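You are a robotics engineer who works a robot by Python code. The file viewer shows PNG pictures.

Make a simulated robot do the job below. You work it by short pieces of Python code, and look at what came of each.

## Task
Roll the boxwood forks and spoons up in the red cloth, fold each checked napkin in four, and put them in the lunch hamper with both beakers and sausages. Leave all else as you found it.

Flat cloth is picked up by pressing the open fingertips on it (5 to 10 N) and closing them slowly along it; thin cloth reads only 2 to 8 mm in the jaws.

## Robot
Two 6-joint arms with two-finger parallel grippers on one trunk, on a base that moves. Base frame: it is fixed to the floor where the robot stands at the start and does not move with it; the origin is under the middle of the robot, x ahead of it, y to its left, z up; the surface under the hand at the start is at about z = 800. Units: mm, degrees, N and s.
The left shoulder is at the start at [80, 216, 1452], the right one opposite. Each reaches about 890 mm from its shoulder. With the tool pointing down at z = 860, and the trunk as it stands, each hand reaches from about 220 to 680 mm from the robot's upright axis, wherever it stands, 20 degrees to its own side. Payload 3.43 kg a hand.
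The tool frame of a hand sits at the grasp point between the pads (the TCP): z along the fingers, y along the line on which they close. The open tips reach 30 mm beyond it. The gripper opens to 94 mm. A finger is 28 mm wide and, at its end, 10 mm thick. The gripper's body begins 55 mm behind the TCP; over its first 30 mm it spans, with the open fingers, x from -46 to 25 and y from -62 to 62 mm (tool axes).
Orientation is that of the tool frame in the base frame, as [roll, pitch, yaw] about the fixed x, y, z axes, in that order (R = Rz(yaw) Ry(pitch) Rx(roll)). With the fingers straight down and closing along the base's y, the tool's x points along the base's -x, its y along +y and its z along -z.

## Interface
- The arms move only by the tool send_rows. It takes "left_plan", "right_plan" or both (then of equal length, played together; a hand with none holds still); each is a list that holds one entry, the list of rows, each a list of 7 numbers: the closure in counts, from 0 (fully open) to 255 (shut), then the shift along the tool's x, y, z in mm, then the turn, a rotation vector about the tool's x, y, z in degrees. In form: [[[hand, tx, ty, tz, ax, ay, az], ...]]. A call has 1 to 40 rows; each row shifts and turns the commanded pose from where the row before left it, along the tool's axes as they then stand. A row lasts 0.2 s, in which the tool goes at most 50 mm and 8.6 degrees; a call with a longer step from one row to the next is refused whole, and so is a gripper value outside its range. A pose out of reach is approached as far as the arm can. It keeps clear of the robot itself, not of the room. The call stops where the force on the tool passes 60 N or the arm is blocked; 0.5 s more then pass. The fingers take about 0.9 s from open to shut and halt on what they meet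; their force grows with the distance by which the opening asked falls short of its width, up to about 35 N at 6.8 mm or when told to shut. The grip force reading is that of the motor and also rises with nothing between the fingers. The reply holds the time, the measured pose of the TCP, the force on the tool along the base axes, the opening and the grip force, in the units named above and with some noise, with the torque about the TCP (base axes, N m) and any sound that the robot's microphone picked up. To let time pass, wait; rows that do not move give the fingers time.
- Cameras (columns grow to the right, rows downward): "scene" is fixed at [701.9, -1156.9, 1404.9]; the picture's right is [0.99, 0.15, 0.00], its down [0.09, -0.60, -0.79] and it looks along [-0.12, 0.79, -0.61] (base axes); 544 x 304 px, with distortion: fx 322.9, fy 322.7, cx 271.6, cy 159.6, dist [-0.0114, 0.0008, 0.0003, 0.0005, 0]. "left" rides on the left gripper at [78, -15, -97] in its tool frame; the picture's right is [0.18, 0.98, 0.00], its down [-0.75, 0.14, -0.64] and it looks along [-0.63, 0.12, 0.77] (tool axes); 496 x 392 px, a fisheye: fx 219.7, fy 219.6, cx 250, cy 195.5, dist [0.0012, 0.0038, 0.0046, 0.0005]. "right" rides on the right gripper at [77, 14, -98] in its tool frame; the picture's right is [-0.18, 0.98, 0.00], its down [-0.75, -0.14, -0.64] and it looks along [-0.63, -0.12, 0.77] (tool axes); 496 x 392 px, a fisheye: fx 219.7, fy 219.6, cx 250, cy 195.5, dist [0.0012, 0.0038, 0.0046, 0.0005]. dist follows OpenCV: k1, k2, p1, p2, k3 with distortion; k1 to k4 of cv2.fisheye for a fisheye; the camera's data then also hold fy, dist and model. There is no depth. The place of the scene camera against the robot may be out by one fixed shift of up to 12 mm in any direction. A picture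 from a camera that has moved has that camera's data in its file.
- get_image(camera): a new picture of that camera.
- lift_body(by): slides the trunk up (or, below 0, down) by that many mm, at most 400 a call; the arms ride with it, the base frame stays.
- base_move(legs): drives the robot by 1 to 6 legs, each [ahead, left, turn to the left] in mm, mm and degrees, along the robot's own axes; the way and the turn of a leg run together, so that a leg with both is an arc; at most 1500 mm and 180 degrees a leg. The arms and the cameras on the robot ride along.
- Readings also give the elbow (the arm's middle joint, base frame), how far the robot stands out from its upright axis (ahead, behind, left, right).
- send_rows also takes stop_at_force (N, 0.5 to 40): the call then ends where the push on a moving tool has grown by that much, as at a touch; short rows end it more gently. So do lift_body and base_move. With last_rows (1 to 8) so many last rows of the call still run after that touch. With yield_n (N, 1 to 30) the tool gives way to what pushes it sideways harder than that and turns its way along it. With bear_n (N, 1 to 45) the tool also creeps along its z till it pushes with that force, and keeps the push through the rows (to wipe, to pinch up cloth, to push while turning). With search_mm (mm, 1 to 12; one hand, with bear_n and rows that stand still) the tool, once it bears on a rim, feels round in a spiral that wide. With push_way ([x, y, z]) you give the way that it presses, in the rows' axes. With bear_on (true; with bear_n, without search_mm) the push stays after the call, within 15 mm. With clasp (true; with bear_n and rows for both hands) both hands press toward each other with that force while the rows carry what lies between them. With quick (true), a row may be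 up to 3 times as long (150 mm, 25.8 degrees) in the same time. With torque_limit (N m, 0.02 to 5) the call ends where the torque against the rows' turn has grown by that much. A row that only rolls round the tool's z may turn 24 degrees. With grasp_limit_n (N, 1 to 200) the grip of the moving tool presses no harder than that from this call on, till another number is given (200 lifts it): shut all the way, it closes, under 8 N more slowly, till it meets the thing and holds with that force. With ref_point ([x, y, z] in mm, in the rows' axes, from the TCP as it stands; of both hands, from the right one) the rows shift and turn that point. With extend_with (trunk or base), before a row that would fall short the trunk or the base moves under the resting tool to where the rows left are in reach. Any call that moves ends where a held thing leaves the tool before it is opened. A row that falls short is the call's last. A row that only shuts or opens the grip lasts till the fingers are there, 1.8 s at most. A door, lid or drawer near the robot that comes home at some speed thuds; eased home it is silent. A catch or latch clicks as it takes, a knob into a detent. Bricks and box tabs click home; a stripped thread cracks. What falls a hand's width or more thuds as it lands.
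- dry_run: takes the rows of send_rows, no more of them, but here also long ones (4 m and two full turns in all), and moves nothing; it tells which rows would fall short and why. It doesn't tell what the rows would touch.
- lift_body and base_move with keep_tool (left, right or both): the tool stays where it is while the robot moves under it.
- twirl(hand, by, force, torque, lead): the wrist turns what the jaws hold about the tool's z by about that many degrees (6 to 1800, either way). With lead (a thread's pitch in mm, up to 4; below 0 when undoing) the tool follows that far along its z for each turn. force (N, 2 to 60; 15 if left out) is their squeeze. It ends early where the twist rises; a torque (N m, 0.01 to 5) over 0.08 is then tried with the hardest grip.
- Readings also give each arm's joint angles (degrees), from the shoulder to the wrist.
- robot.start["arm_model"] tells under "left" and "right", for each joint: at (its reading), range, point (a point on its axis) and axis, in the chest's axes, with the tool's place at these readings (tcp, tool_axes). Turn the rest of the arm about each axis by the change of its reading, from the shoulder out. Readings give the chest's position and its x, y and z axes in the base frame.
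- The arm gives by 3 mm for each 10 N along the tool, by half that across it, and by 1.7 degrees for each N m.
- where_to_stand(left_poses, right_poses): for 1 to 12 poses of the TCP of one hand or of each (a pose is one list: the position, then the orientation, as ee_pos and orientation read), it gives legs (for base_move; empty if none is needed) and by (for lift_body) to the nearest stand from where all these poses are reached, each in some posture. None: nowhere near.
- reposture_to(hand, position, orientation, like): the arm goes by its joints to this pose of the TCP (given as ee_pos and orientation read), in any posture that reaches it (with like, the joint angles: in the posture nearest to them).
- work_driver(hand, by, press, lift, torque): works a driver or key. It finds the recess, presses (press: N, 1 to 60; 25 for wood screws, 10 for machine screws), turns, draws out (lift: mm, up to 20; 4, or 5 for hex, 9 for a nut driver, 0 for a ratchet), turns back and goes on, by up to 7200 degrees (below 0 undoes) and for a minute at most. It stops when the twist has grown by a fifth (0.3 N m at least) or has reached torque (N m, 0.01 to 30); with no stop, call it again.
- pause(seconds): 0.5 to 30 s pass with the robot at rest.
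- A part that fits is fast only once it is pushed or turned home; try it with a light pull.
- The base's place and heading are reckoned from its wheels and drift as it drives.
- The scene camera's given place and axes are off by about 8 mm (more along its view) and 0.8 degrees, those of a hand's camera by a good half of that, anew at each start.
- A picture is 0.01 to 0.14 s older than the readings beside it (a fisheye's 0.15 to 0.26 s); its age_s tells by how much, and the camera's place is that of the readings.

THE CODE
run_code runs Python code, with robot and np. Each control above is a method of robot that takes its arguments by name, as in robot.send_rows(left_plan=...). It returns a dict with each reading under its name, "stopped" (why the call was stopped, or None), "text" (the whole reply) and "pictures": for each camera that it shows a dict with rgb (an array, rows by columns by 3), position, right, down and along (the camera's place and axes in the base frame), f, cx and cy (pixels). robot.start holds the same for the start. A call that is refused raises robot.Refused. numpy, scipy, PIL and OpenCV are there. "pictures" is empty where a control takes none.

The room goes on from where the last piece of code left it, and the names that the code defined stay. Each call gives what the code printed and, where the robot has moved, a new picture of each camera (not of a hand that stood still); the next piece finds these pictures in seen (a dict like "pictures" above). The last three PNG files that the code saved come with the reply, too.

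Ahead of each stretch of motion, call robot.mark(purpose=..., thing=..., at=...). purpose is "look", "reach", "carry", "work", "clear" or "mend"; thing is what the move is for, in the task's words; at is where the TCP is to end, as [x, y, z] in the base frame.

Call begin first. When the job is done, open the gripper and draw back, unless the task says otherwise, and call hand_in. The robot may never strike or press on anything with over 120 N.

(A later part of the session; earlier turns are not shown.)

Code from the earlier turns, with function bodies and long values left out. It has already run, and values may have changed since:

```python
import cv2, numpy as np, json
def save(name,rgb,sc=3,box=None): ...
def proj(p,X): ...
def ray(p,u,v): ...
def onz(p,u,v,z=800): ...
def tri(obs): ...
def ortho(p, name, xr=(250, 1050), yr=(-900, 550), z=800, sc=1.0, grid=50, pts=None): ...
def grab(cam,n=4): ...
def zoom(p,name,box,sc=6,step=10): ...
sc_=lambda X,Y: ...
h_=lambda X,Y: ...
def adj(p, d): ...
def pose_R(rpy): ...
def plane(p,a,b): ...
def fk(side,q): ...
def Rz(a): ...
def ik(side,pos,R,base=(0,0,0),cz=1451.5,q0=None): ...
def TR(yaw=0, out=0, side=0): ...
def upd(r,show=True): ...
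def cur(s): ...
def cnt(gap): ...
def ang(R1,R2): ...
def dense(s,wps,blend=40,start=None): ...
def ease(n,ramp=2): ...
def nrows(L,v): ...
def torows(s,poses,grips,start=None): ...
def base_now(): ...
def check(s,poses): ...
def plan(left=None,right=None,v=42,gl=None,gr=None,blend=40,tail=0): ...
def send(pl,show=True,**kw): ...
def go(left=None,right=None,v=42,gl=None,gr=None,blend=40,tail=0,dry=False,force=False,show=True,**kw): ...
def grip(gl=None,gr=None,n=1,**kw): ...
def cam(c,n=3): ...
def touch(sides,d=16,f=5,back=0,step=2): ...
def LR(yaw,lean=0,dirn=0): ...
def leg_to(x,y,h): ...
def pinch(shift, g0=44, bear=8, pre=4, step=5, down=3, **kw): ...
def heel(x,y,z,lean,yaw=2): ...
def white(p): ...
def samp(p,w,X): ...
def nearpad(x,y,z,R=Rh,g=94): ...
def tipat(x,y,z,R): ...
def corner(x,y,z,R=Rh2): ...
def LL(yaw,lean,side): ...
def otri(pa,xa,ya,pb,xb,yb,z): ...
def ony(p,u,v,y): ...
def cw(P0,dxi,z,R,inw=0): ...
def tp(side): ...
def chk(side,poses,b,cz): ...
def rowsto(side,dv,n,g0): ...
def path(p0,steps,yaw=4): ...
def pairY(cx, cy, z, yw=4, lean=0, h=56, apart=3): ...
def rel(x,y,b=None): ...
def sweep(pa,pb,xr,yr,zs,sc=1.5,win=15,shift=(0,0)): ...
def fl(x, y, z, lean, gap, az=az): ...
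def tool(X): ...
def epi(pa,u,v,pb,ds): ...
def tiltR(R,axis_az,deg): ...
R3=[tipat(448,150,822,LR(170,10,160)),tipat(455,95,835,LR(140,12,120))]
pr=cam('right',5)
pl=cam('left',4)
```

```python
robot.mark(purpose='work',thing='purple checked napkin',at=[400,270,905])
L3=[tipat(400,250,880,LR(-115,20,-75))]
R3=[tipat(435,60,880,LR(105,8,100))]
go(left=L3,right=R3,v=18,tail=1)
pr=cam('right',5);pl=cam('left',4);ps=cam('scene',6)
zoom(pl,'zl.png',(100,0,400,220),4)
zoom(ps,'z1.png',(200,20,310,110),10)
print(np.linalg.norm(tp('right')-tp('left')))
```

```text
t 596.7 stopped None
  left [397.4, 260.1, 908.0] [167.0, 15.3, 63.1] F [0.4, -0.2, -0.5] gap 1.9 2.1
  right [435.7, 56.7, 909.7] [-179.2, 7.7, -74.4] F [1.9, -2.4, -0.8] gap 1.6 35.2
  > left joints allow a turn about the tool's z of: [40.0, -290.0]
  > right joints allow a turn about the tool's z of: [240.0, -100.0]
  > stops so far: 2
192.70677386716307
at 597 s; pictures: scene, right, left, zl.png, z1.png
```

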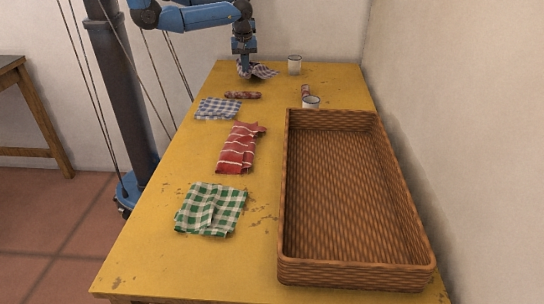

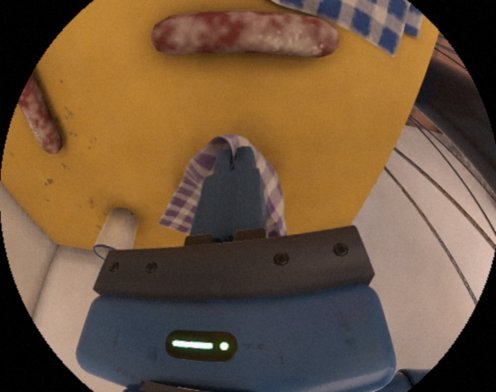

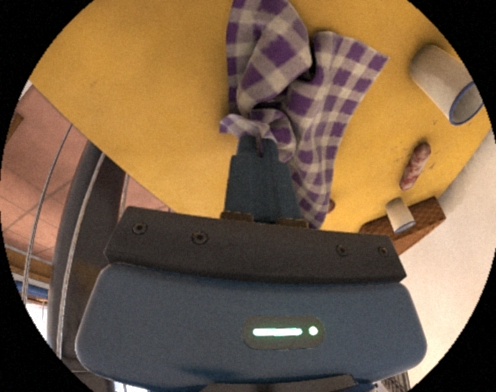

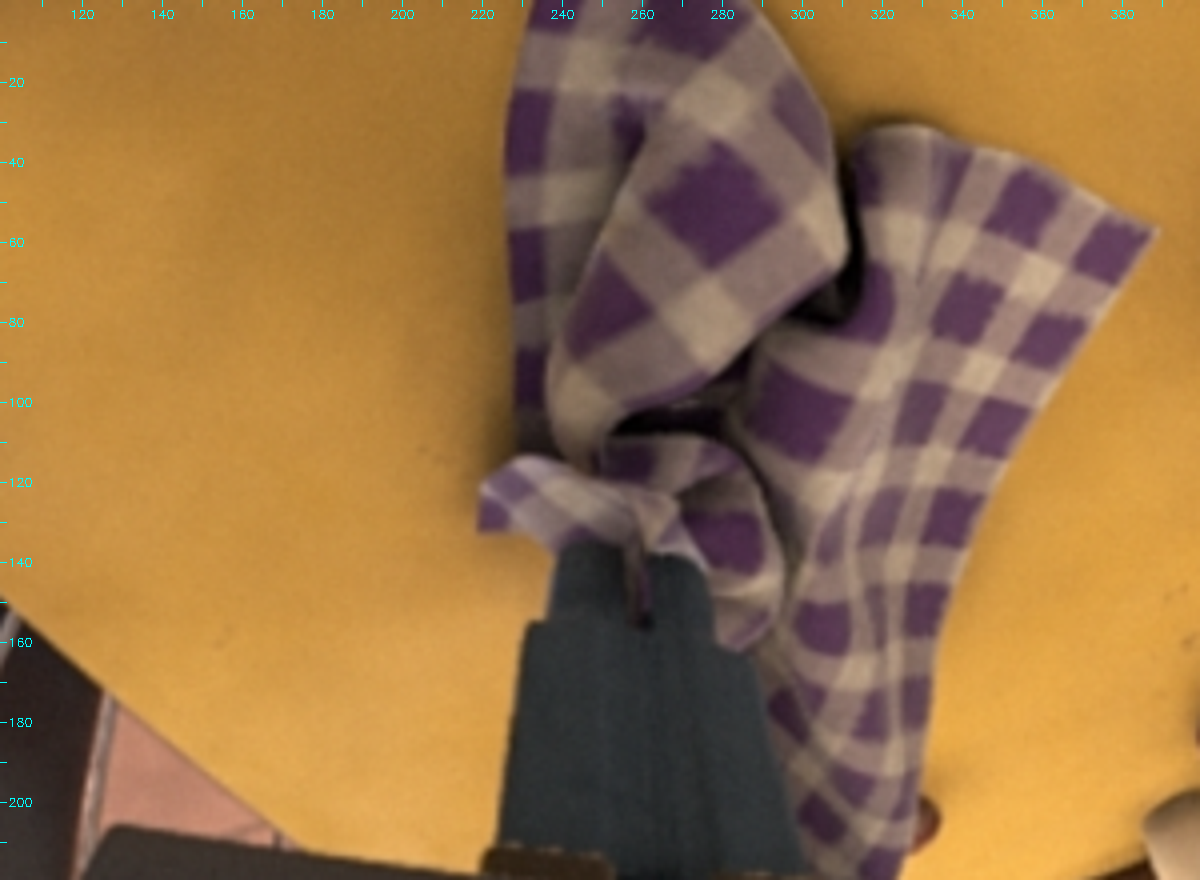

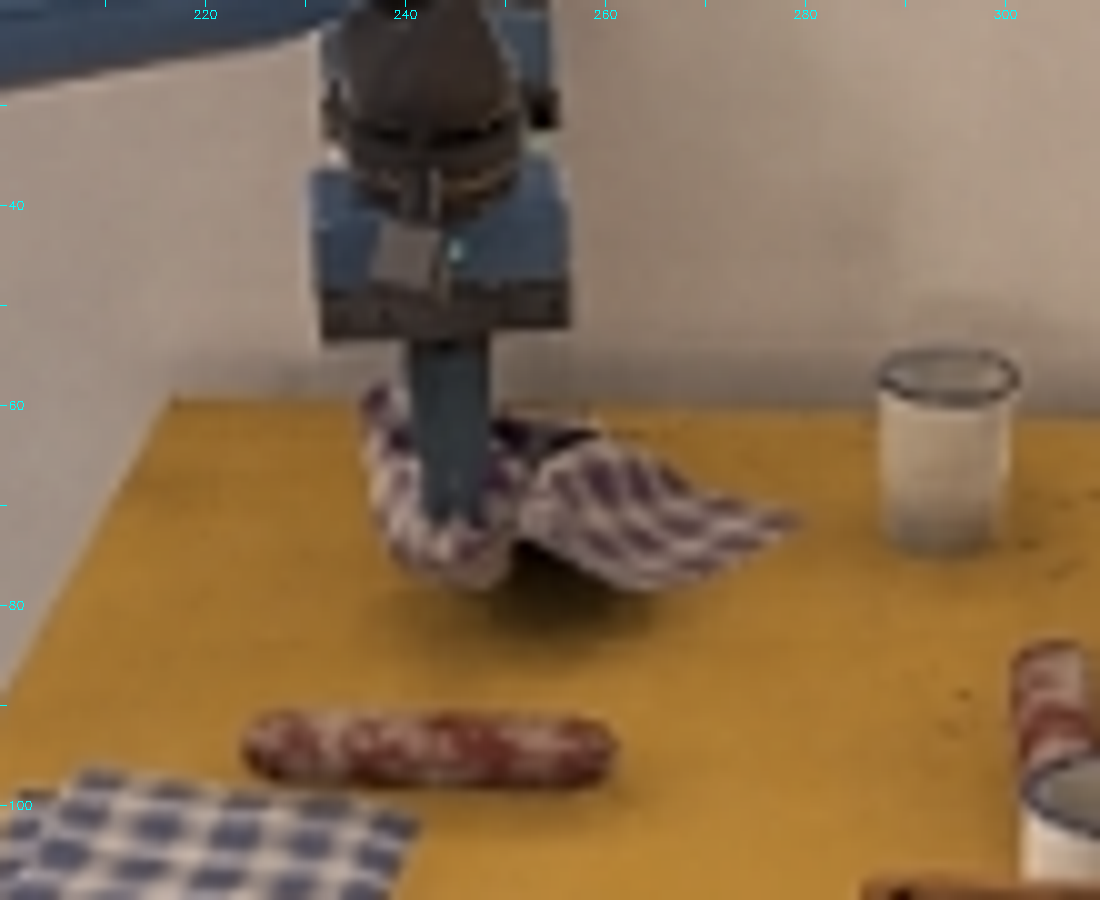

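```python
robot.mark(purpose='work',thing='purple checked napkin',at=[400,330,1130])
b,cz=base_now()
P=[pairY(420,190,990,6,8,h=118,apart=0),pairY(450,205,1110,6,34,h=126,apart=0)]
print(chk('left',[p[0] for p in P],b,cz),chk('right',[p[1] for p in P],b,cz))
go(left=[p[0] for p in P],right=[p[1] for p in P],v=26,dry=True)
go(left=[p[0] for p in P],right=[p[1] for p in P],v=26,tail=2)
pr=cam('right',5);pl=cam('left',4);ps=cam('scene',6)
zoom(ps,'z1.png',(200,0,310,100),10)
print(np.linalg.norm(tp('right')-tp('left')))
```

```text
[(117, -104, 0.0), (138, -94, 0.0)] [(115, -105, 0.0), (133, -102, 0.0)]
ik left worst 0 [ -2.  -10.3   0.  138.7   2.4 -94.4 -93.3] elbow z 1136.0 rows 15
ik right worst 0 [ -38.6   -5.     0.   133.6  -23.7 -102.   -55.8] elbow z 1136.0 rows 15
every row is in reach
t 600.8 stopped None
  left [424.3, 319.4, 1131.3] [145.0, -1.1, 98.3] F [6.1, -26.6, -13.3] gap 1.9 2.3
  right [449.3, 73.5, 1134.7] [-146.4, 0.5, -84.1] F [-1.5, 0.2, 0.2] gap 1.6 36.0
  > left joints allow a turn about the tool's z of: [70.0, -260.0]
  > right joints allow a turn about the tool's z of: [220.0, -110.0]
  > stops so far: 2
248.16096991322794
at 602 s; pictures: scene, right, left, z1.png
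```

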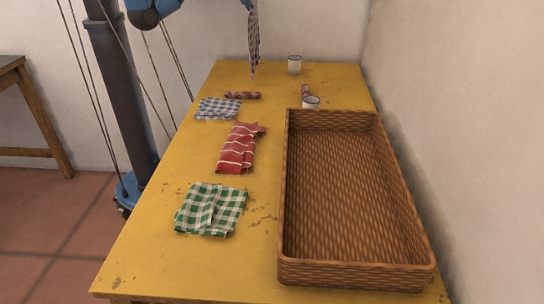

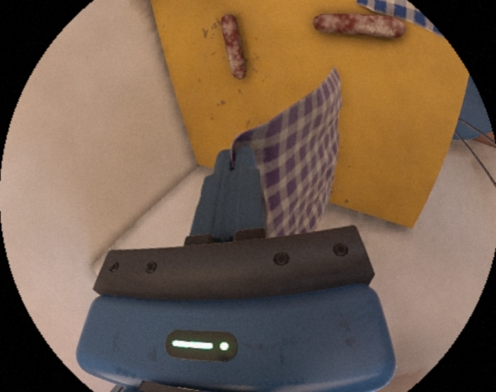

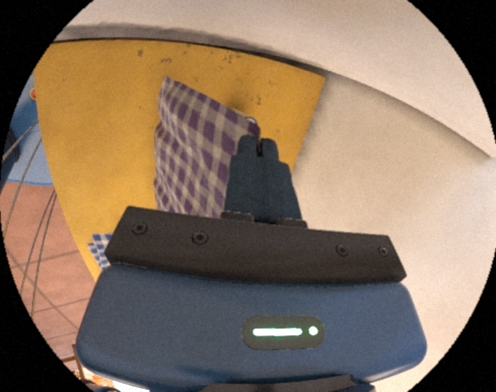

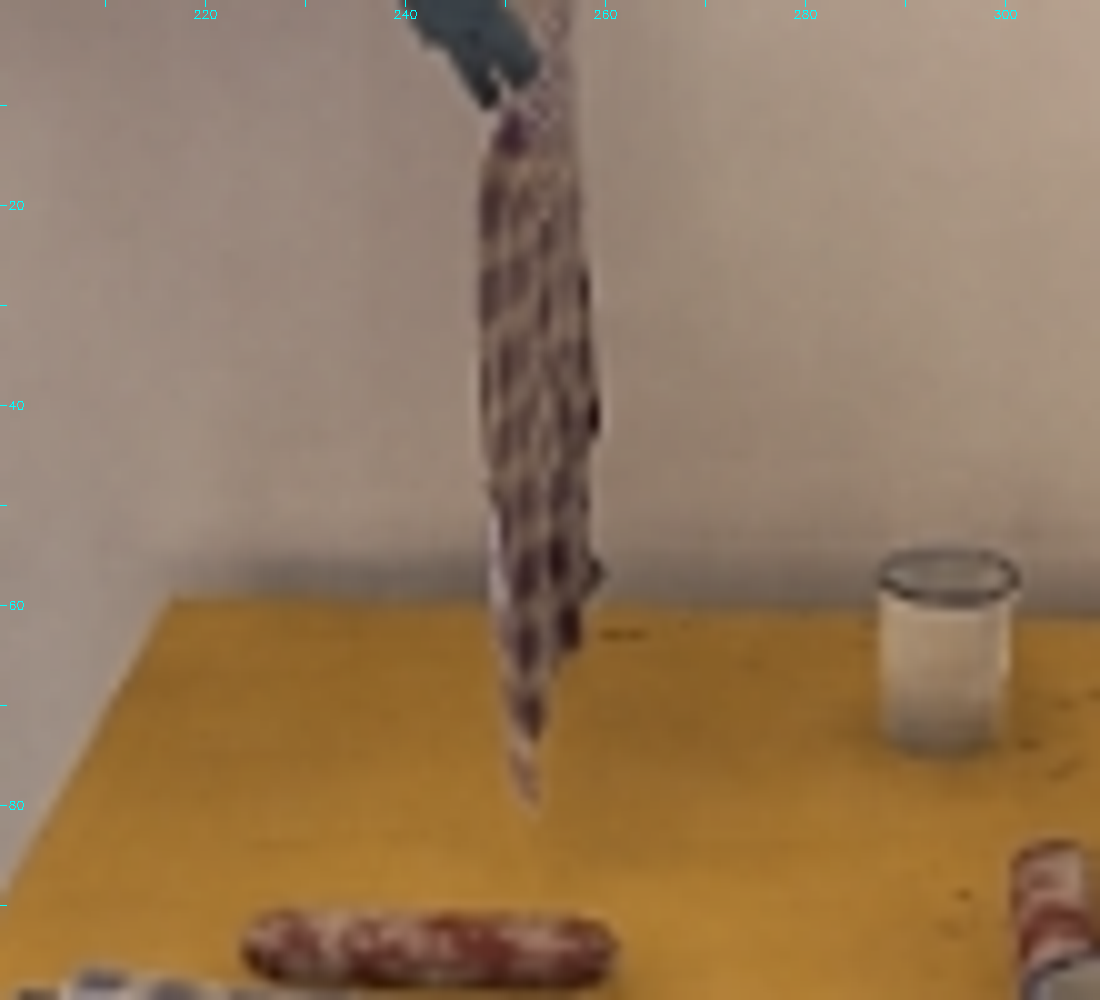

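```python
robot.mark(purpose='mend',thing='purple checked napkin',at=[425,285,1133])
print(pl['position'])
pL,RL=cur('left'); pR,RR=cur('right')
P=pairY(450,168,1110,6,34,h=126,apart=0)
go(left=[P[0]],right=[P[1]],v=20,tail=2)
pr=cam('right',5);pl=cam('left',4);ps=cam('scene',6)
zoom(pl,'zl.png',(120,40,340,240),5)
zoom(pr,'zr.png',(180,40,400,260),5)
print(np.linalg.norm(tp('right')-tp('left')),pl['position'])
```

```text
[ 342.54359617  381.00676281 1204.40267913]
t 603.4 stopped None
  left [414.7, 301.8, 1139.5] [146.8, 1.0, 93.9] F [-0.3, -2.1, 0.4] gap 1.9 1.7
  right [443.8, 46.1, 1135.5] [-145.6, -0.3, -84.2] F [-2.8, 1.1, 1.5] gap 1.6 34.5
  > left joints allow a turn about the tool's z of: [80.0, -260.0]
  > right joints allow a turn about the tool's z of: [230.0, -110.0]
  > stops so far: 2
256.5309300830375 [ 340.32397833  371.59326816 1212.2267957 ]
at 605 s; pictures: scene, right, left, zl.png, zr.png
```

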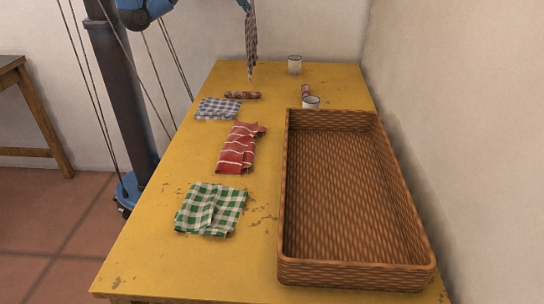

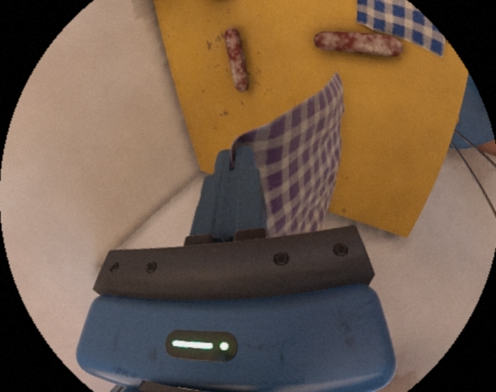

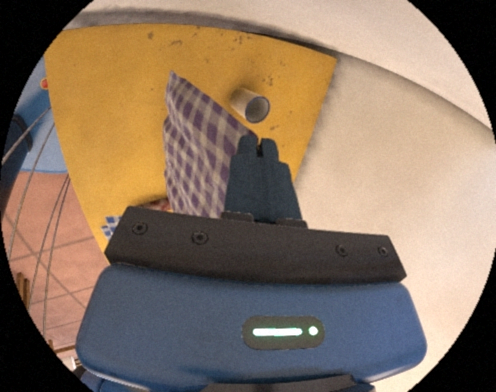

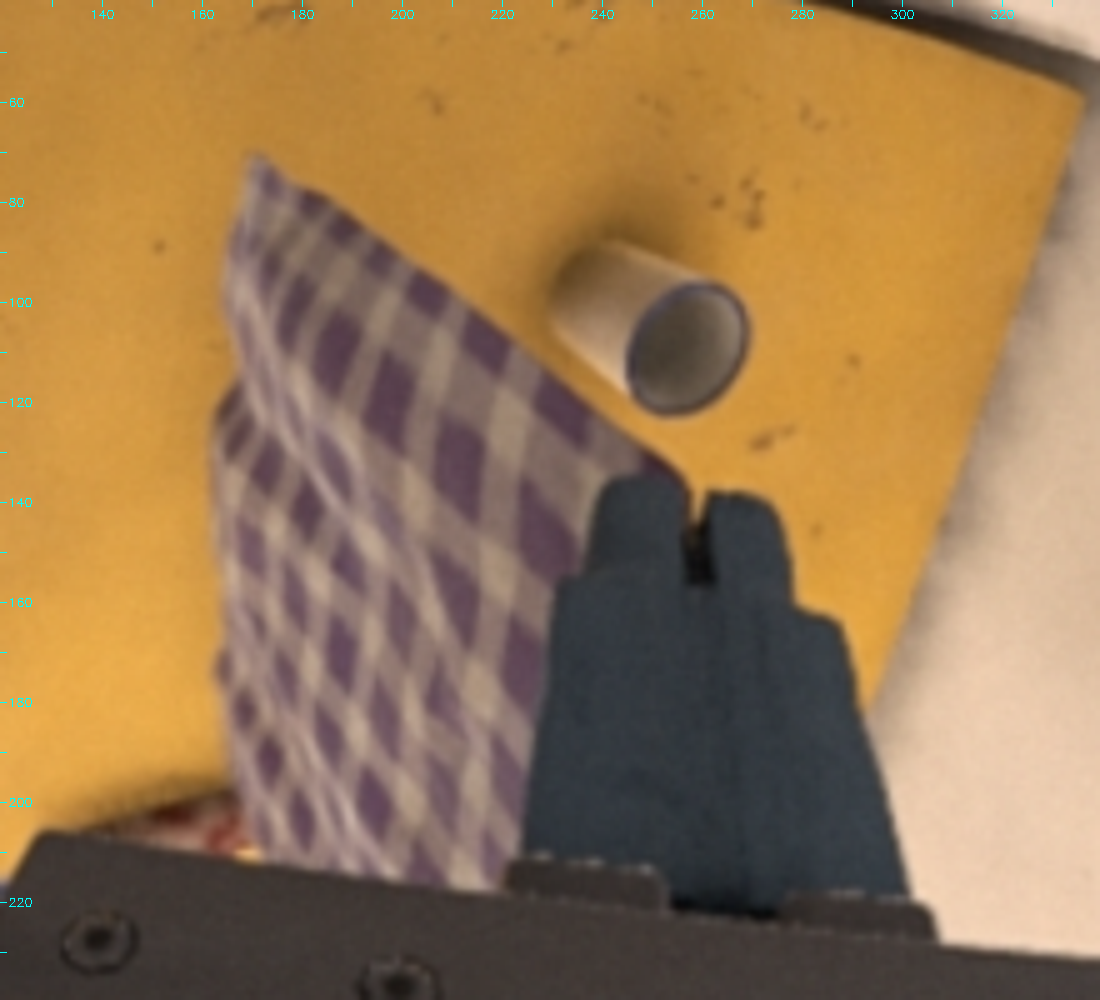

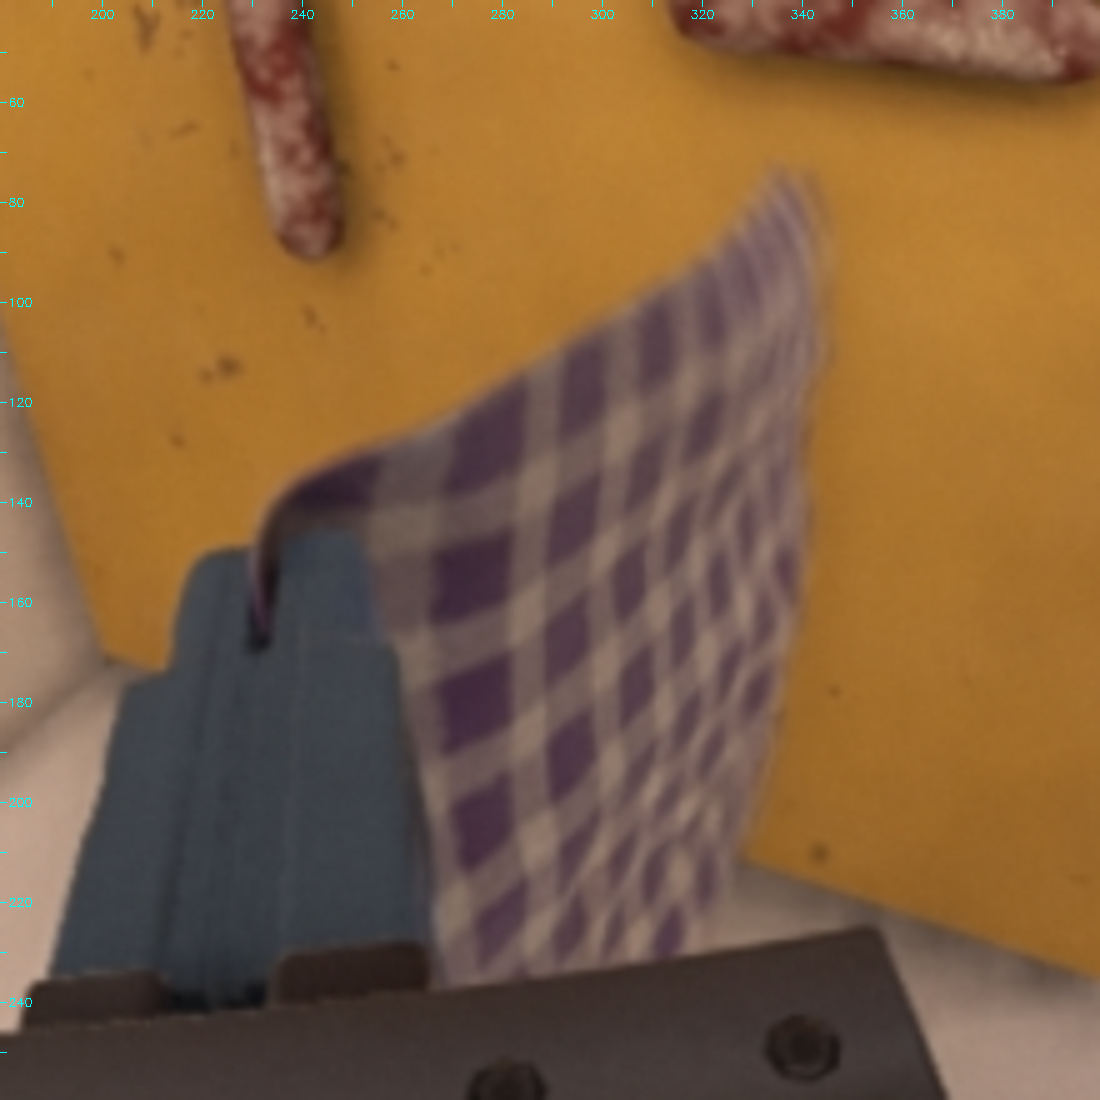

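```python
grip(gl=255,n=2,grasp_limit_n=200)
b,cz=base_now()
def pairS(cx,z,lean,h=131,yw=4.2,out=5,y0=178):
    cy=y0+(cx-555)*np.tan(np.radians(yw))
    L,R=pairY(cx,cy,z,yw,lean,h=h,apart=0)
    Lt=L[0]+L[1]@[0,0,30]; RLn=tiltR(L[1],90+yw,out)
    return tipat(*Lt,RLn),R
seq=[(500,1118,34),(548,1112,32),(548,1085,28),(470,1000,18),(370,895,12),(305,830,10),(278,812,8)]
P=[pairS(*s) for s in seq]
print(chk('left',[p[0] for p in P],b,cz),chk('right',[p[1] for p in P],b,cz))
print([np.round(p[0][0]+p[0][1]@[78,-15,-97]) for p in P])
P2=P+[pairS(255,814,4),pairS(250,850,0)]
go(left=[p[0] for p in P2],right=[p[1] for p in P2],v=30,blend=25,dry=True)
```

```text
t 605.2 stopped None
  left [415.0, 300.8, 1140.1] [146.8, 1.1, 94.0] F [-0.9, -1.0, 0.3] gap 1.9 34.8
  right [444.0, 45.4, 1135.7] [-145.6, -0.2, -84.2] F [-2.3, 0.2, 1.9] gap 1.6 34.9
  > left joints allow a turn about the tool's z of: [80.0, -260.0]
  > stops so far: 2
[(131, -96, 0.0), (121, -96, 0.0), (117, -96, 0.0), (115, -94, 0.0), (110, -81, 0.0), (103, -70, 0.0), (101, -68, 0.0)] [(132, -100, 0.0), (124, -100, 0.0), (120, -99, 0.0), (118, -97, 0.0), (110, -84, 0.0), (102, -74, 0.0), (99, -73, 0.0)]
[array([ 402.,  368., 1221.]), array([ 454.,  371., 1218.]), array([ 461.,  371., 1196.]), array([ 402.,  366., 1123.]), array([ 315.,  359., 1022.]), array([254., 354., 959.]), array([231., 353., 942.])]
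ik left worst 0 [-14.7 -27.6   0.  110.2  -5.  -83.3 -82.7] elbow z 1136.0 rows 22
ik right worst 0 [-47.3 -23.7   0.  108.    0.  -84.4 -34.7] elbow z 1136.0 rows 22
every row is in reach
at 605 s; pictures: scene
```

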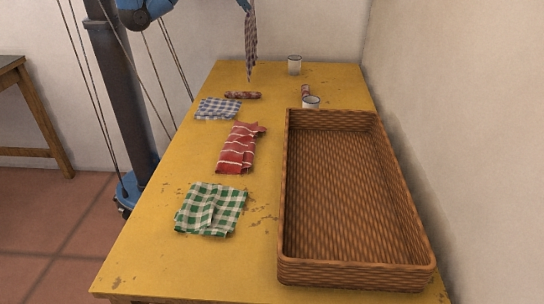

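```python
robot.mark(purpose='work',thing='purple checked napkin',at=[262,288,842])
seq=[(505,1118,34),(552,1112,32),(552,1084,28),(465,1002,18),(365,905,12),(298,836,10),(274,812,8)]
P=[pairS(*s) for s in seq]
go(left=[p[0] for p in P[:2]],right=[p[1] for p in P[:2]],v=22,blend=20,tail=3,show=False)
go(left=[p[0] for p in P[2:]],right=[p[1] for p in P[2:]],v=22,blend=20,tail=1)
pr=cam('right',5);pl=cam('left',4);ps=cam('scene',6)
zoom(ps,'z1.png',(180,30,320,110),8)
ortho(pl,'ol.png',(200,650),(-30,420),802,2,25)
ortho(pr,'or.png',(200,650),(-30,420),802,2,25)
```

```text
t 612.3 stopped None
  left [259.9, 287.2, 842.9] [171.9, -5.1, 94.2] F [2.3, -5.4, 1.7] gap 1.9 34.5
  right [279.0, 27.9, 843.9] [-171.8, 0.1, -85.9] F [1.9, 3.3, 1.3] gap 1.6 35.4
  > left joints allow a turn about the tool's z of: [90.0, -250.0]
  > right joints allow a turn about the tool's z of: [200.0, -140.0]
  > stops so far: 2
at 612 s; pictures: scene, right, left, z1.png, ol.png, or.png
```

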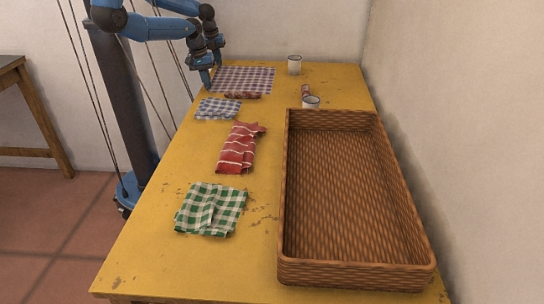

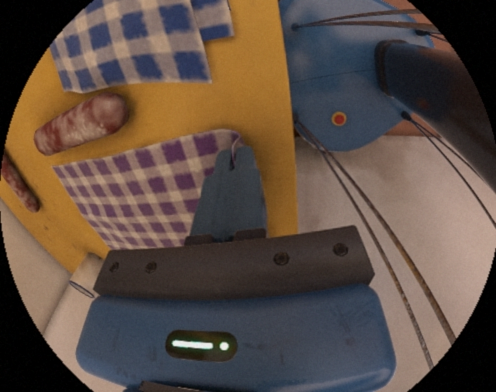

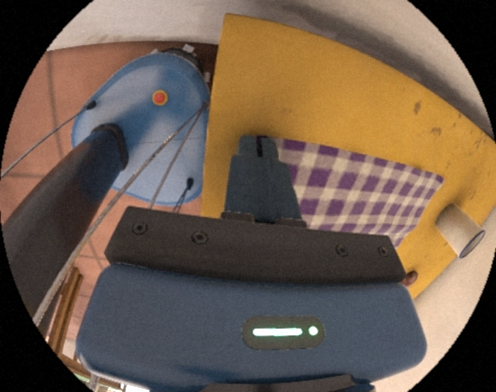

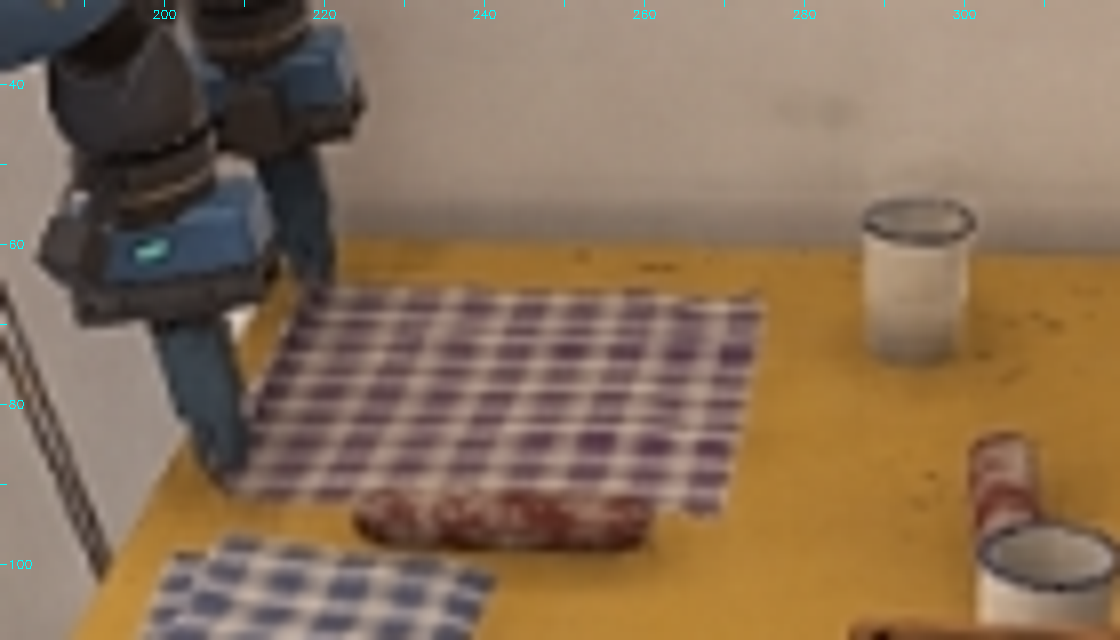

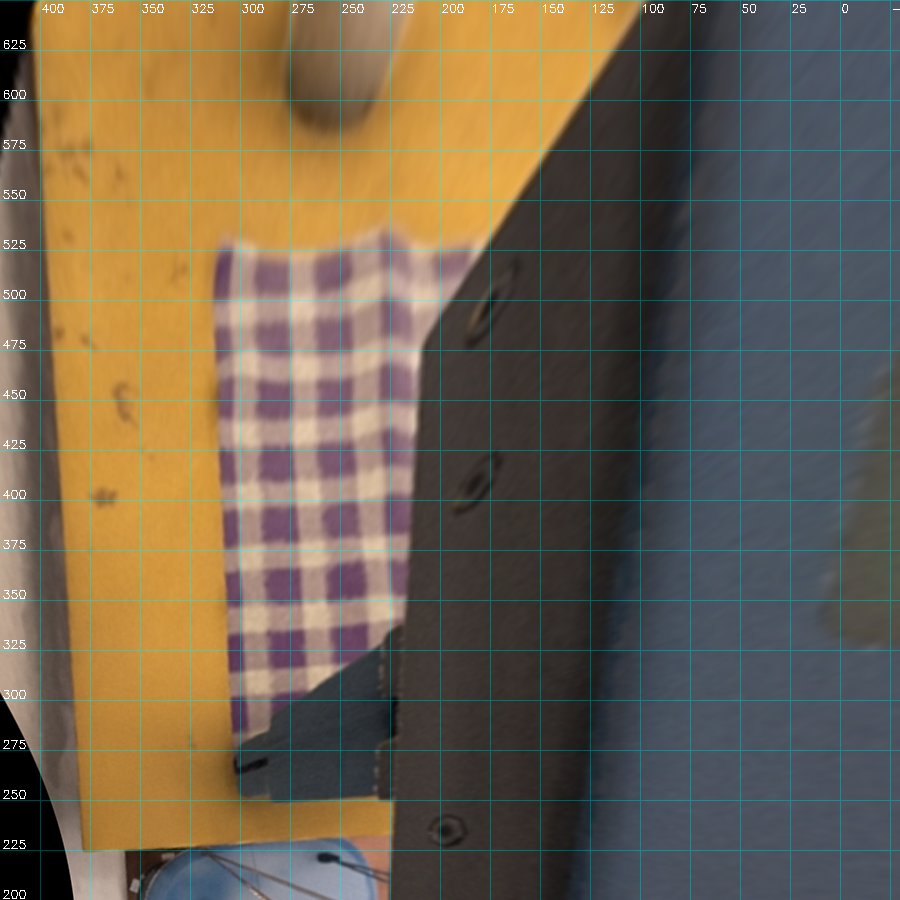

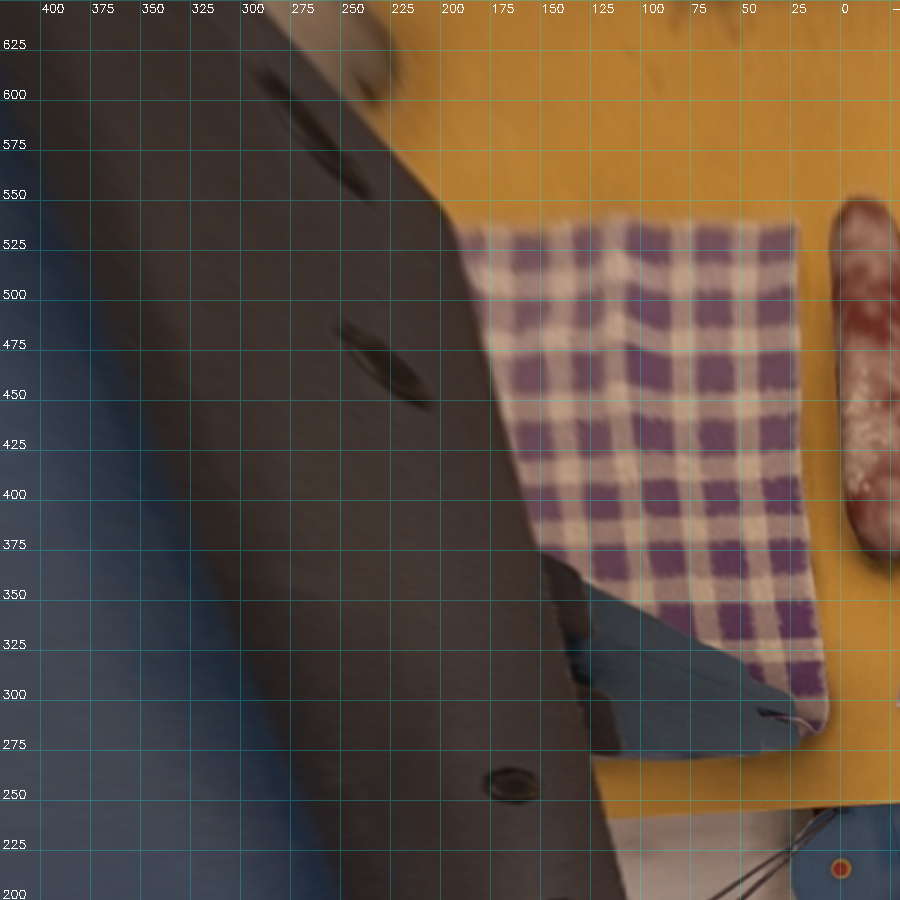

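```python
robot.mark(purpose='clear',thing='purple checked napkin',at=[250,270,910])
grip(cnt(20),cnt(20),n=2,show=False)
P=[pairS(259,812,6,h=130),pairS(248,820,3,h=130),pairS(250,875,0,h=124,y0=172)]
go(left=[p[0] for p in P],right=[p[1] for p in P],v=16,blend=8,tail=1)
pr=cam('right',5);pl=cam('left',4);ps=cam('scene',6)
zoom(ps,'z1.png',(180,30,320,110),8)
ortho(pl,'ol.png',(200,650),(-30,420),802,2,25)
ortho(pr,'or.png',(200,650),(-30,420),802,2,25)
```

```text
t 616.1 stopped None
  left [240.5, 271.7, 903.6] [-179.4, -5.5, 93.9] F [1.4, -0.3, -0.7] gap 19.8 0.0
  right [258.2, 24.1, 904.2] [179.1, -0.7, -86.1] F [0.8, -1.3, -1.0] gap 19.5 0.0
  > left joints allow a turn about the tool's z of: [90.0, -250.0]
  > right joints allow a turn about the tool's z of: [200.0, -130.0]
  > stops so far: 2
at 616 s; pictures: scene, right, left, z1.png, ol.png, or.png
```

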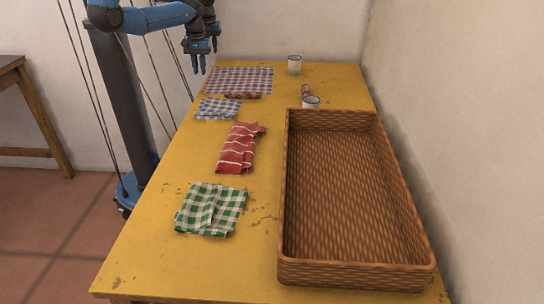

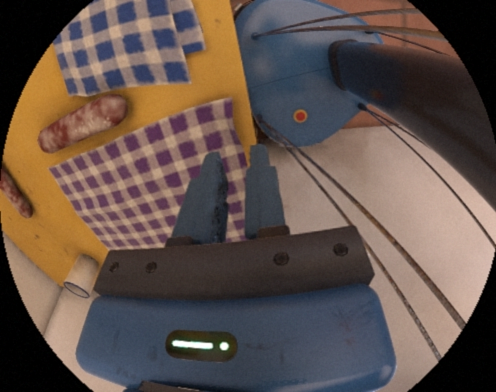

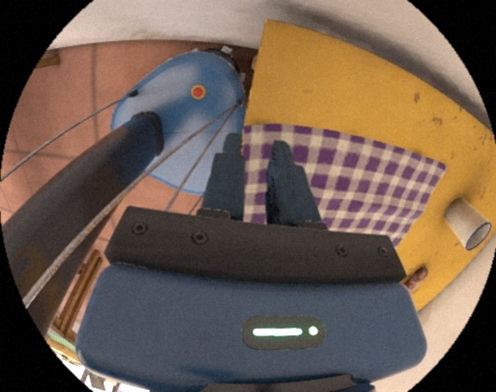

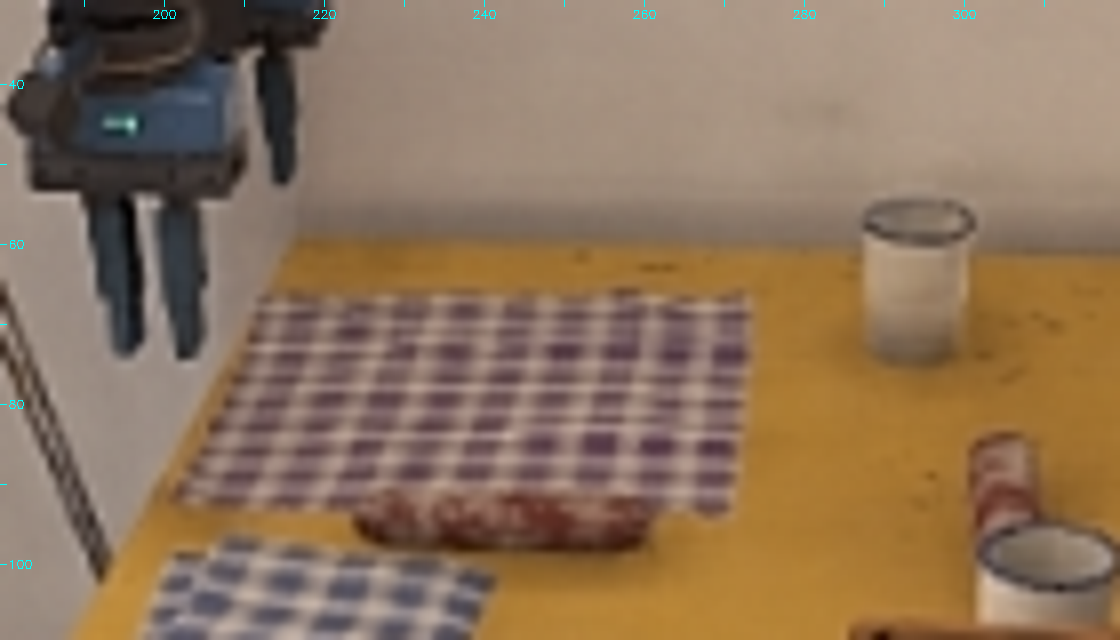

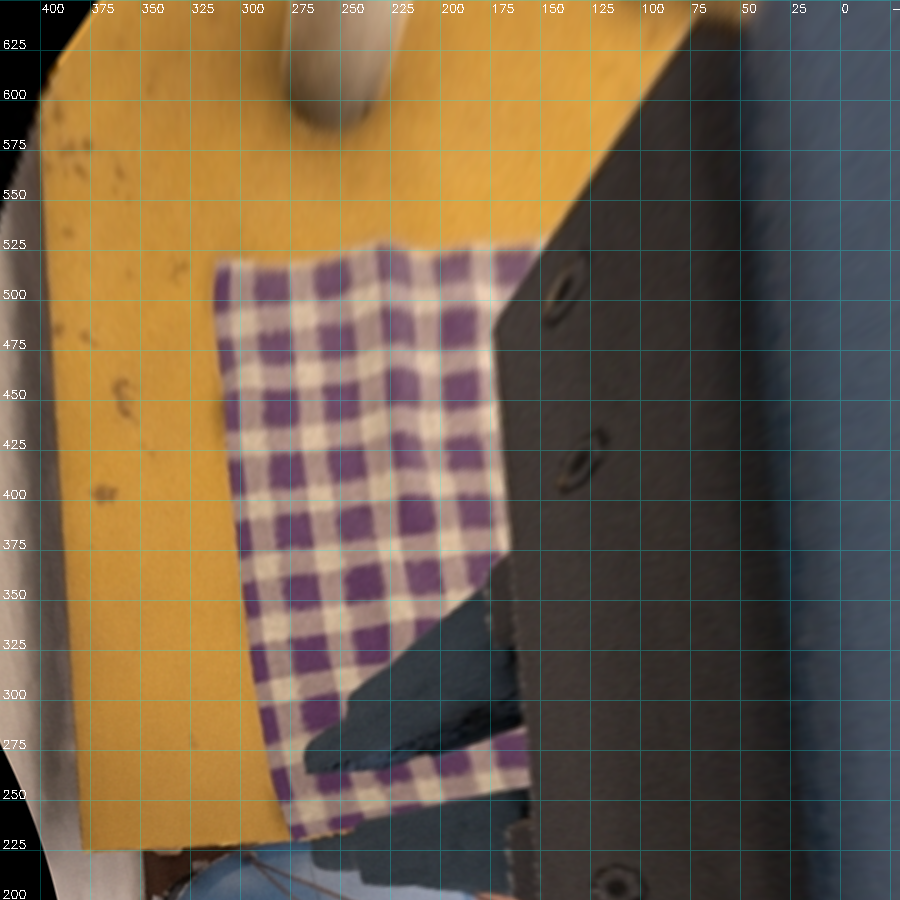

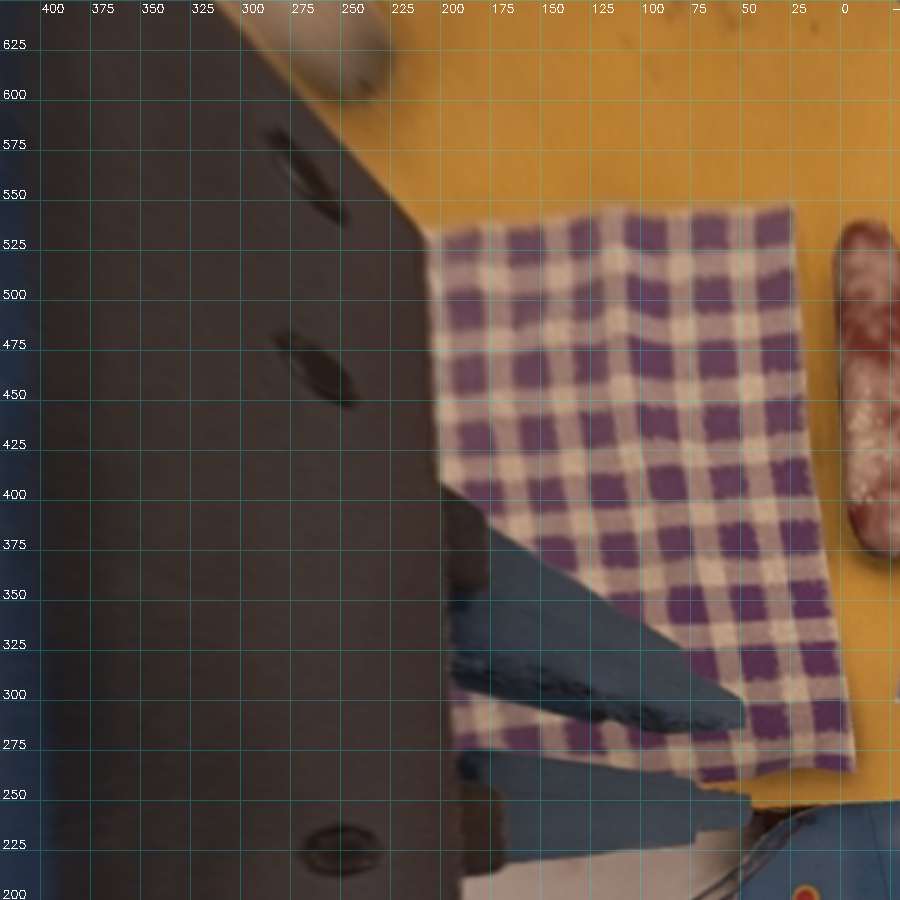

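```python
robot.mark(purpose='reach',thing='purple checked napkin',at=[262,136,845])
RL=TR(6); RRr=TR(6)
L=[tipat(255,230,880,TR(-50)),tipat(262,137,880,RL)]
Rr=[tipat(400,50,880,TR(55)),tipat(516,166,880,RRr)]
go(left=L,right=Rr,v=36,gl=cnt(52),gr=cnt(52),dry=True)
go(left=L,right=Rr,v=36,gl=cnt(52),gr=cnt(52))
upd(robot.lift_body(by=-66))
pr=cam('right',5);pl=cam('left',4)
ortho(pl,'ol.png',(200,400),(-30,320),801,3,25)
ortho(pr,'or.png',(420,640),(-10,340),801,3,25)
print(tp('left'),tp('right'))
```

```text
ik left worst 0 [-47.1 -18.5   0.  109.9   0.  -91.4  40.9] elbow z 1145.0 rows 16
ik right worst 0 [-29.   20.6   0.   65.5   0.  -86.1  35.2] elbow z 1136.0 rows 16
every row is in reach
t 619.8 stopped None
  left [262.5, 137.2, 909.3] [179.9, 0.3, -173.9] F [1.8, 1.3, 0.1] gap 51.8 0.1
  right [516.0, 165.9, 909.9] [-180.0, -0.1, -173.9] F [1.4, -3.8, 0.7] gap 51.5 0.1
  > left joints allow a turn about the tool's z of: [210.0, -130.0]
  > right joints allow a turn about the tool's z of: [130.0, -200.0]
  > stops so far: 2
t 621.1 stopped None
  left [263.0, 136.8, 843.6] [179.9, 0.2, -173.9] F [1.3, -0.2, 1.7] gap 51.8 0.0
  right [516.2, 165.9, 843.8] [-180.0, -0.1, -173.8] F [-1.0, -2.8, -1.7] gap 51.5 0.1
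  > stops so far: 2
[263.09856249 136.86319129 813.60022846] [516.1479464  165.89434517 813.80004569]
at 621 s; pictures: scene, right, left, ol.png, or.png
```

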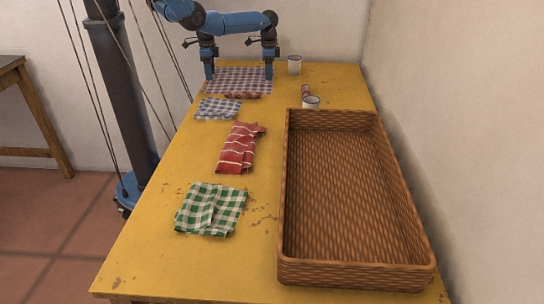

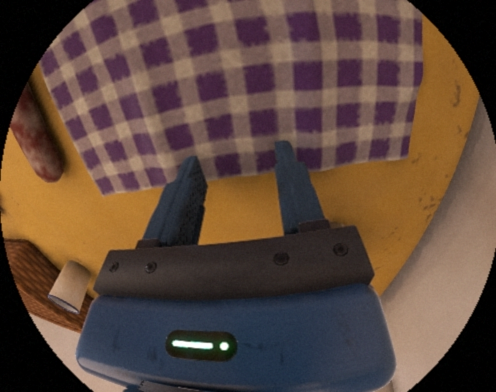

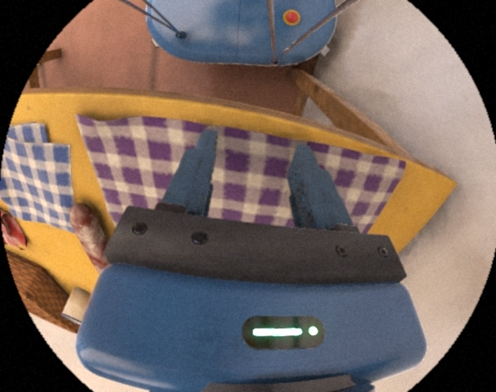

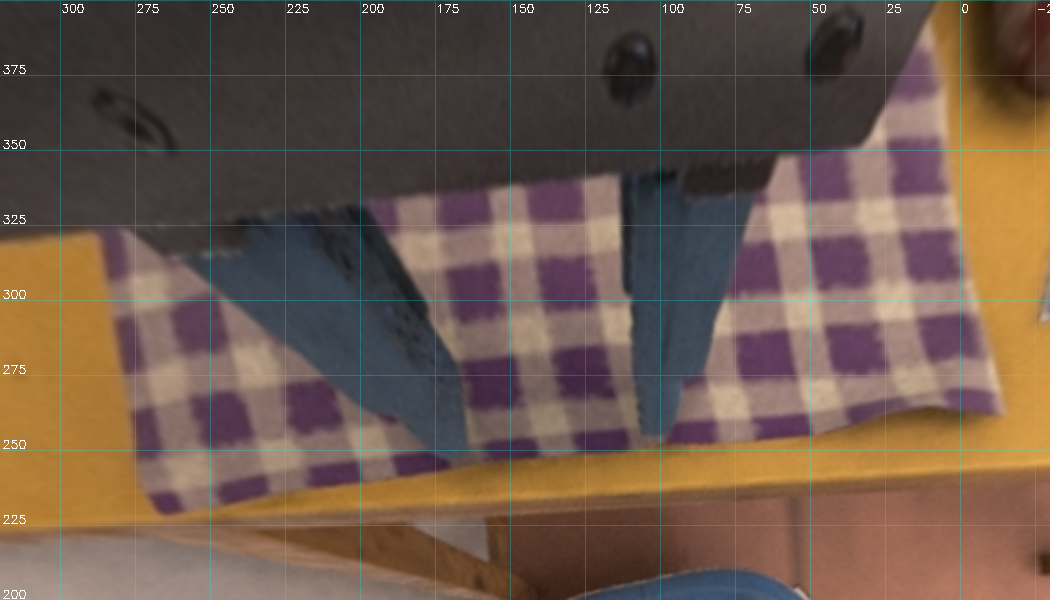

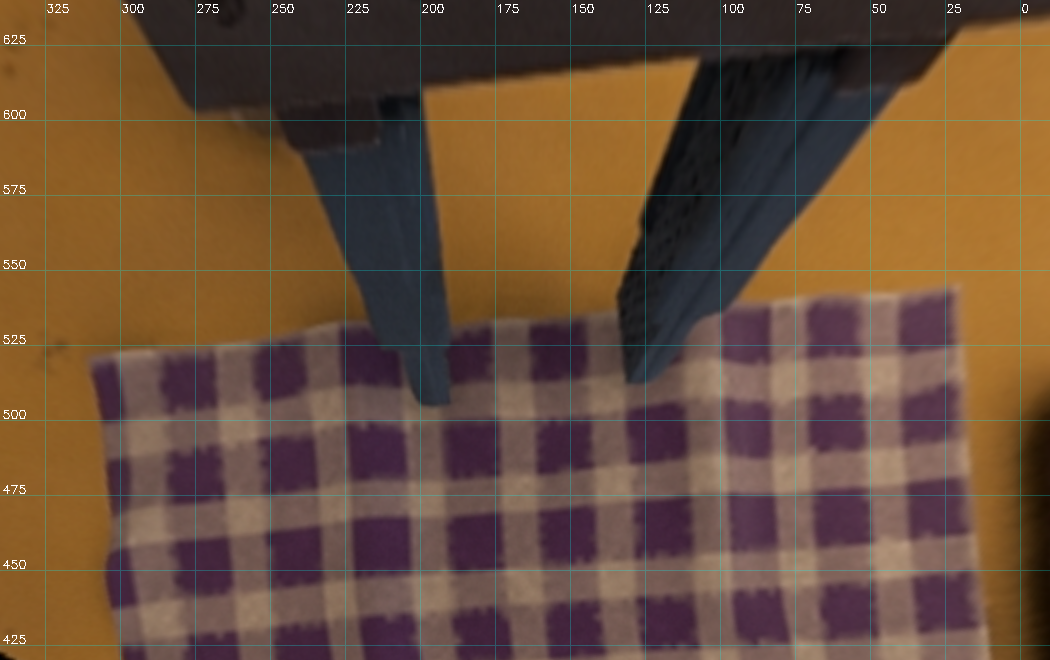

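```python
go(left=[tipat(264,132,806,TR(6))],right=[tipat(516,164,806,TR(6))],v=10,show=False)
pinch({'left':(0,0),'right':(0,0)},g0=52,bear=7,step=4.8,down=3)
print(tp('left'),tp('right'))
```

```text
t 626.2 stopped None
  left [263.4, 131.5, 831.3] [-179.9, 0.1, -174.0] F [2.2, 1.3, 6.5] gap 1.9 34.9
  right [516.3, 164.9, 831.1] [179.8, 0.5, -174.2] F [-0.6, -2.1, 8.4] gap 1.9 34.6
  > left joints allow a turn about the tool's z of: [210.0, -130.0]
  > right joints allow a turn about the tool's z of: [130.0, -200.0]
  > stops so far: 2
[263.45754603 131.45340007 801.30009139] [516.5498717  165.03063943 801.10132507]
at 626 s; pictures: scene, right, left
```

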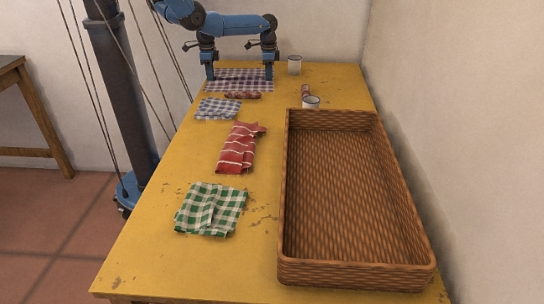

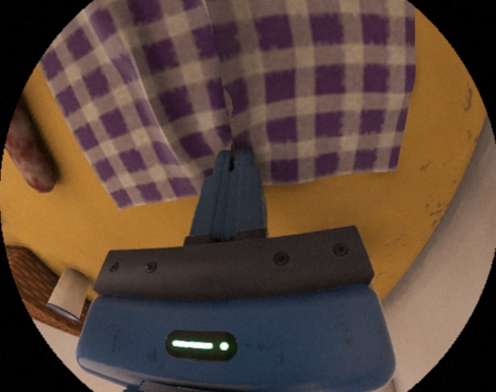

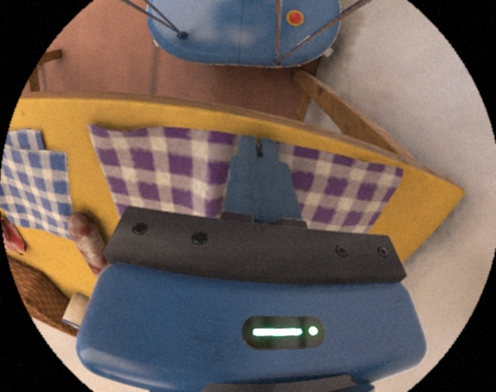

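```python
robot.mark(purpose='work',thing='purple checked napkin',at=[293,62,842])
L=[tipat(265,133,900,LR(6,2,6)),tipat(274,165,950,LR(5,6,5)),tipat(285,200,948,LR(4,5,4))]
Rr=[tipat(518.5,165,900,TR(6)),tipat(528.5,190,950,TR(5)),tipat(540.3,218.5,948,TR(4))]
go(left=L,right=Rr,v=22,blend=25,tail=3)
ps=cam('scene');pl=cam('left');pr=cam('right')
zoom(ps,'z1.png',(200,20,360,110),7)
```

```text
t 629.3 stopped None
  left [283.1, 199.8, 975.9] [179.8, 4.6, -175.7] F [0.3, -1.8, 1.0] gap 1.9 35.1
  right [541.3, 218.4, 973.9] [-179.7, -0.3, -175.8] F [-0.5, -4.2, -0.1] gap 1.9 35.3
  > left joints allow a turn about the tool's z of: [190.0, -140.0]
  > right joints allow a turn about the tool's z of: [130.0, -210.0]
  > stops so far: 2
at 631 s; pictures: scene, right, left, z1.png
```

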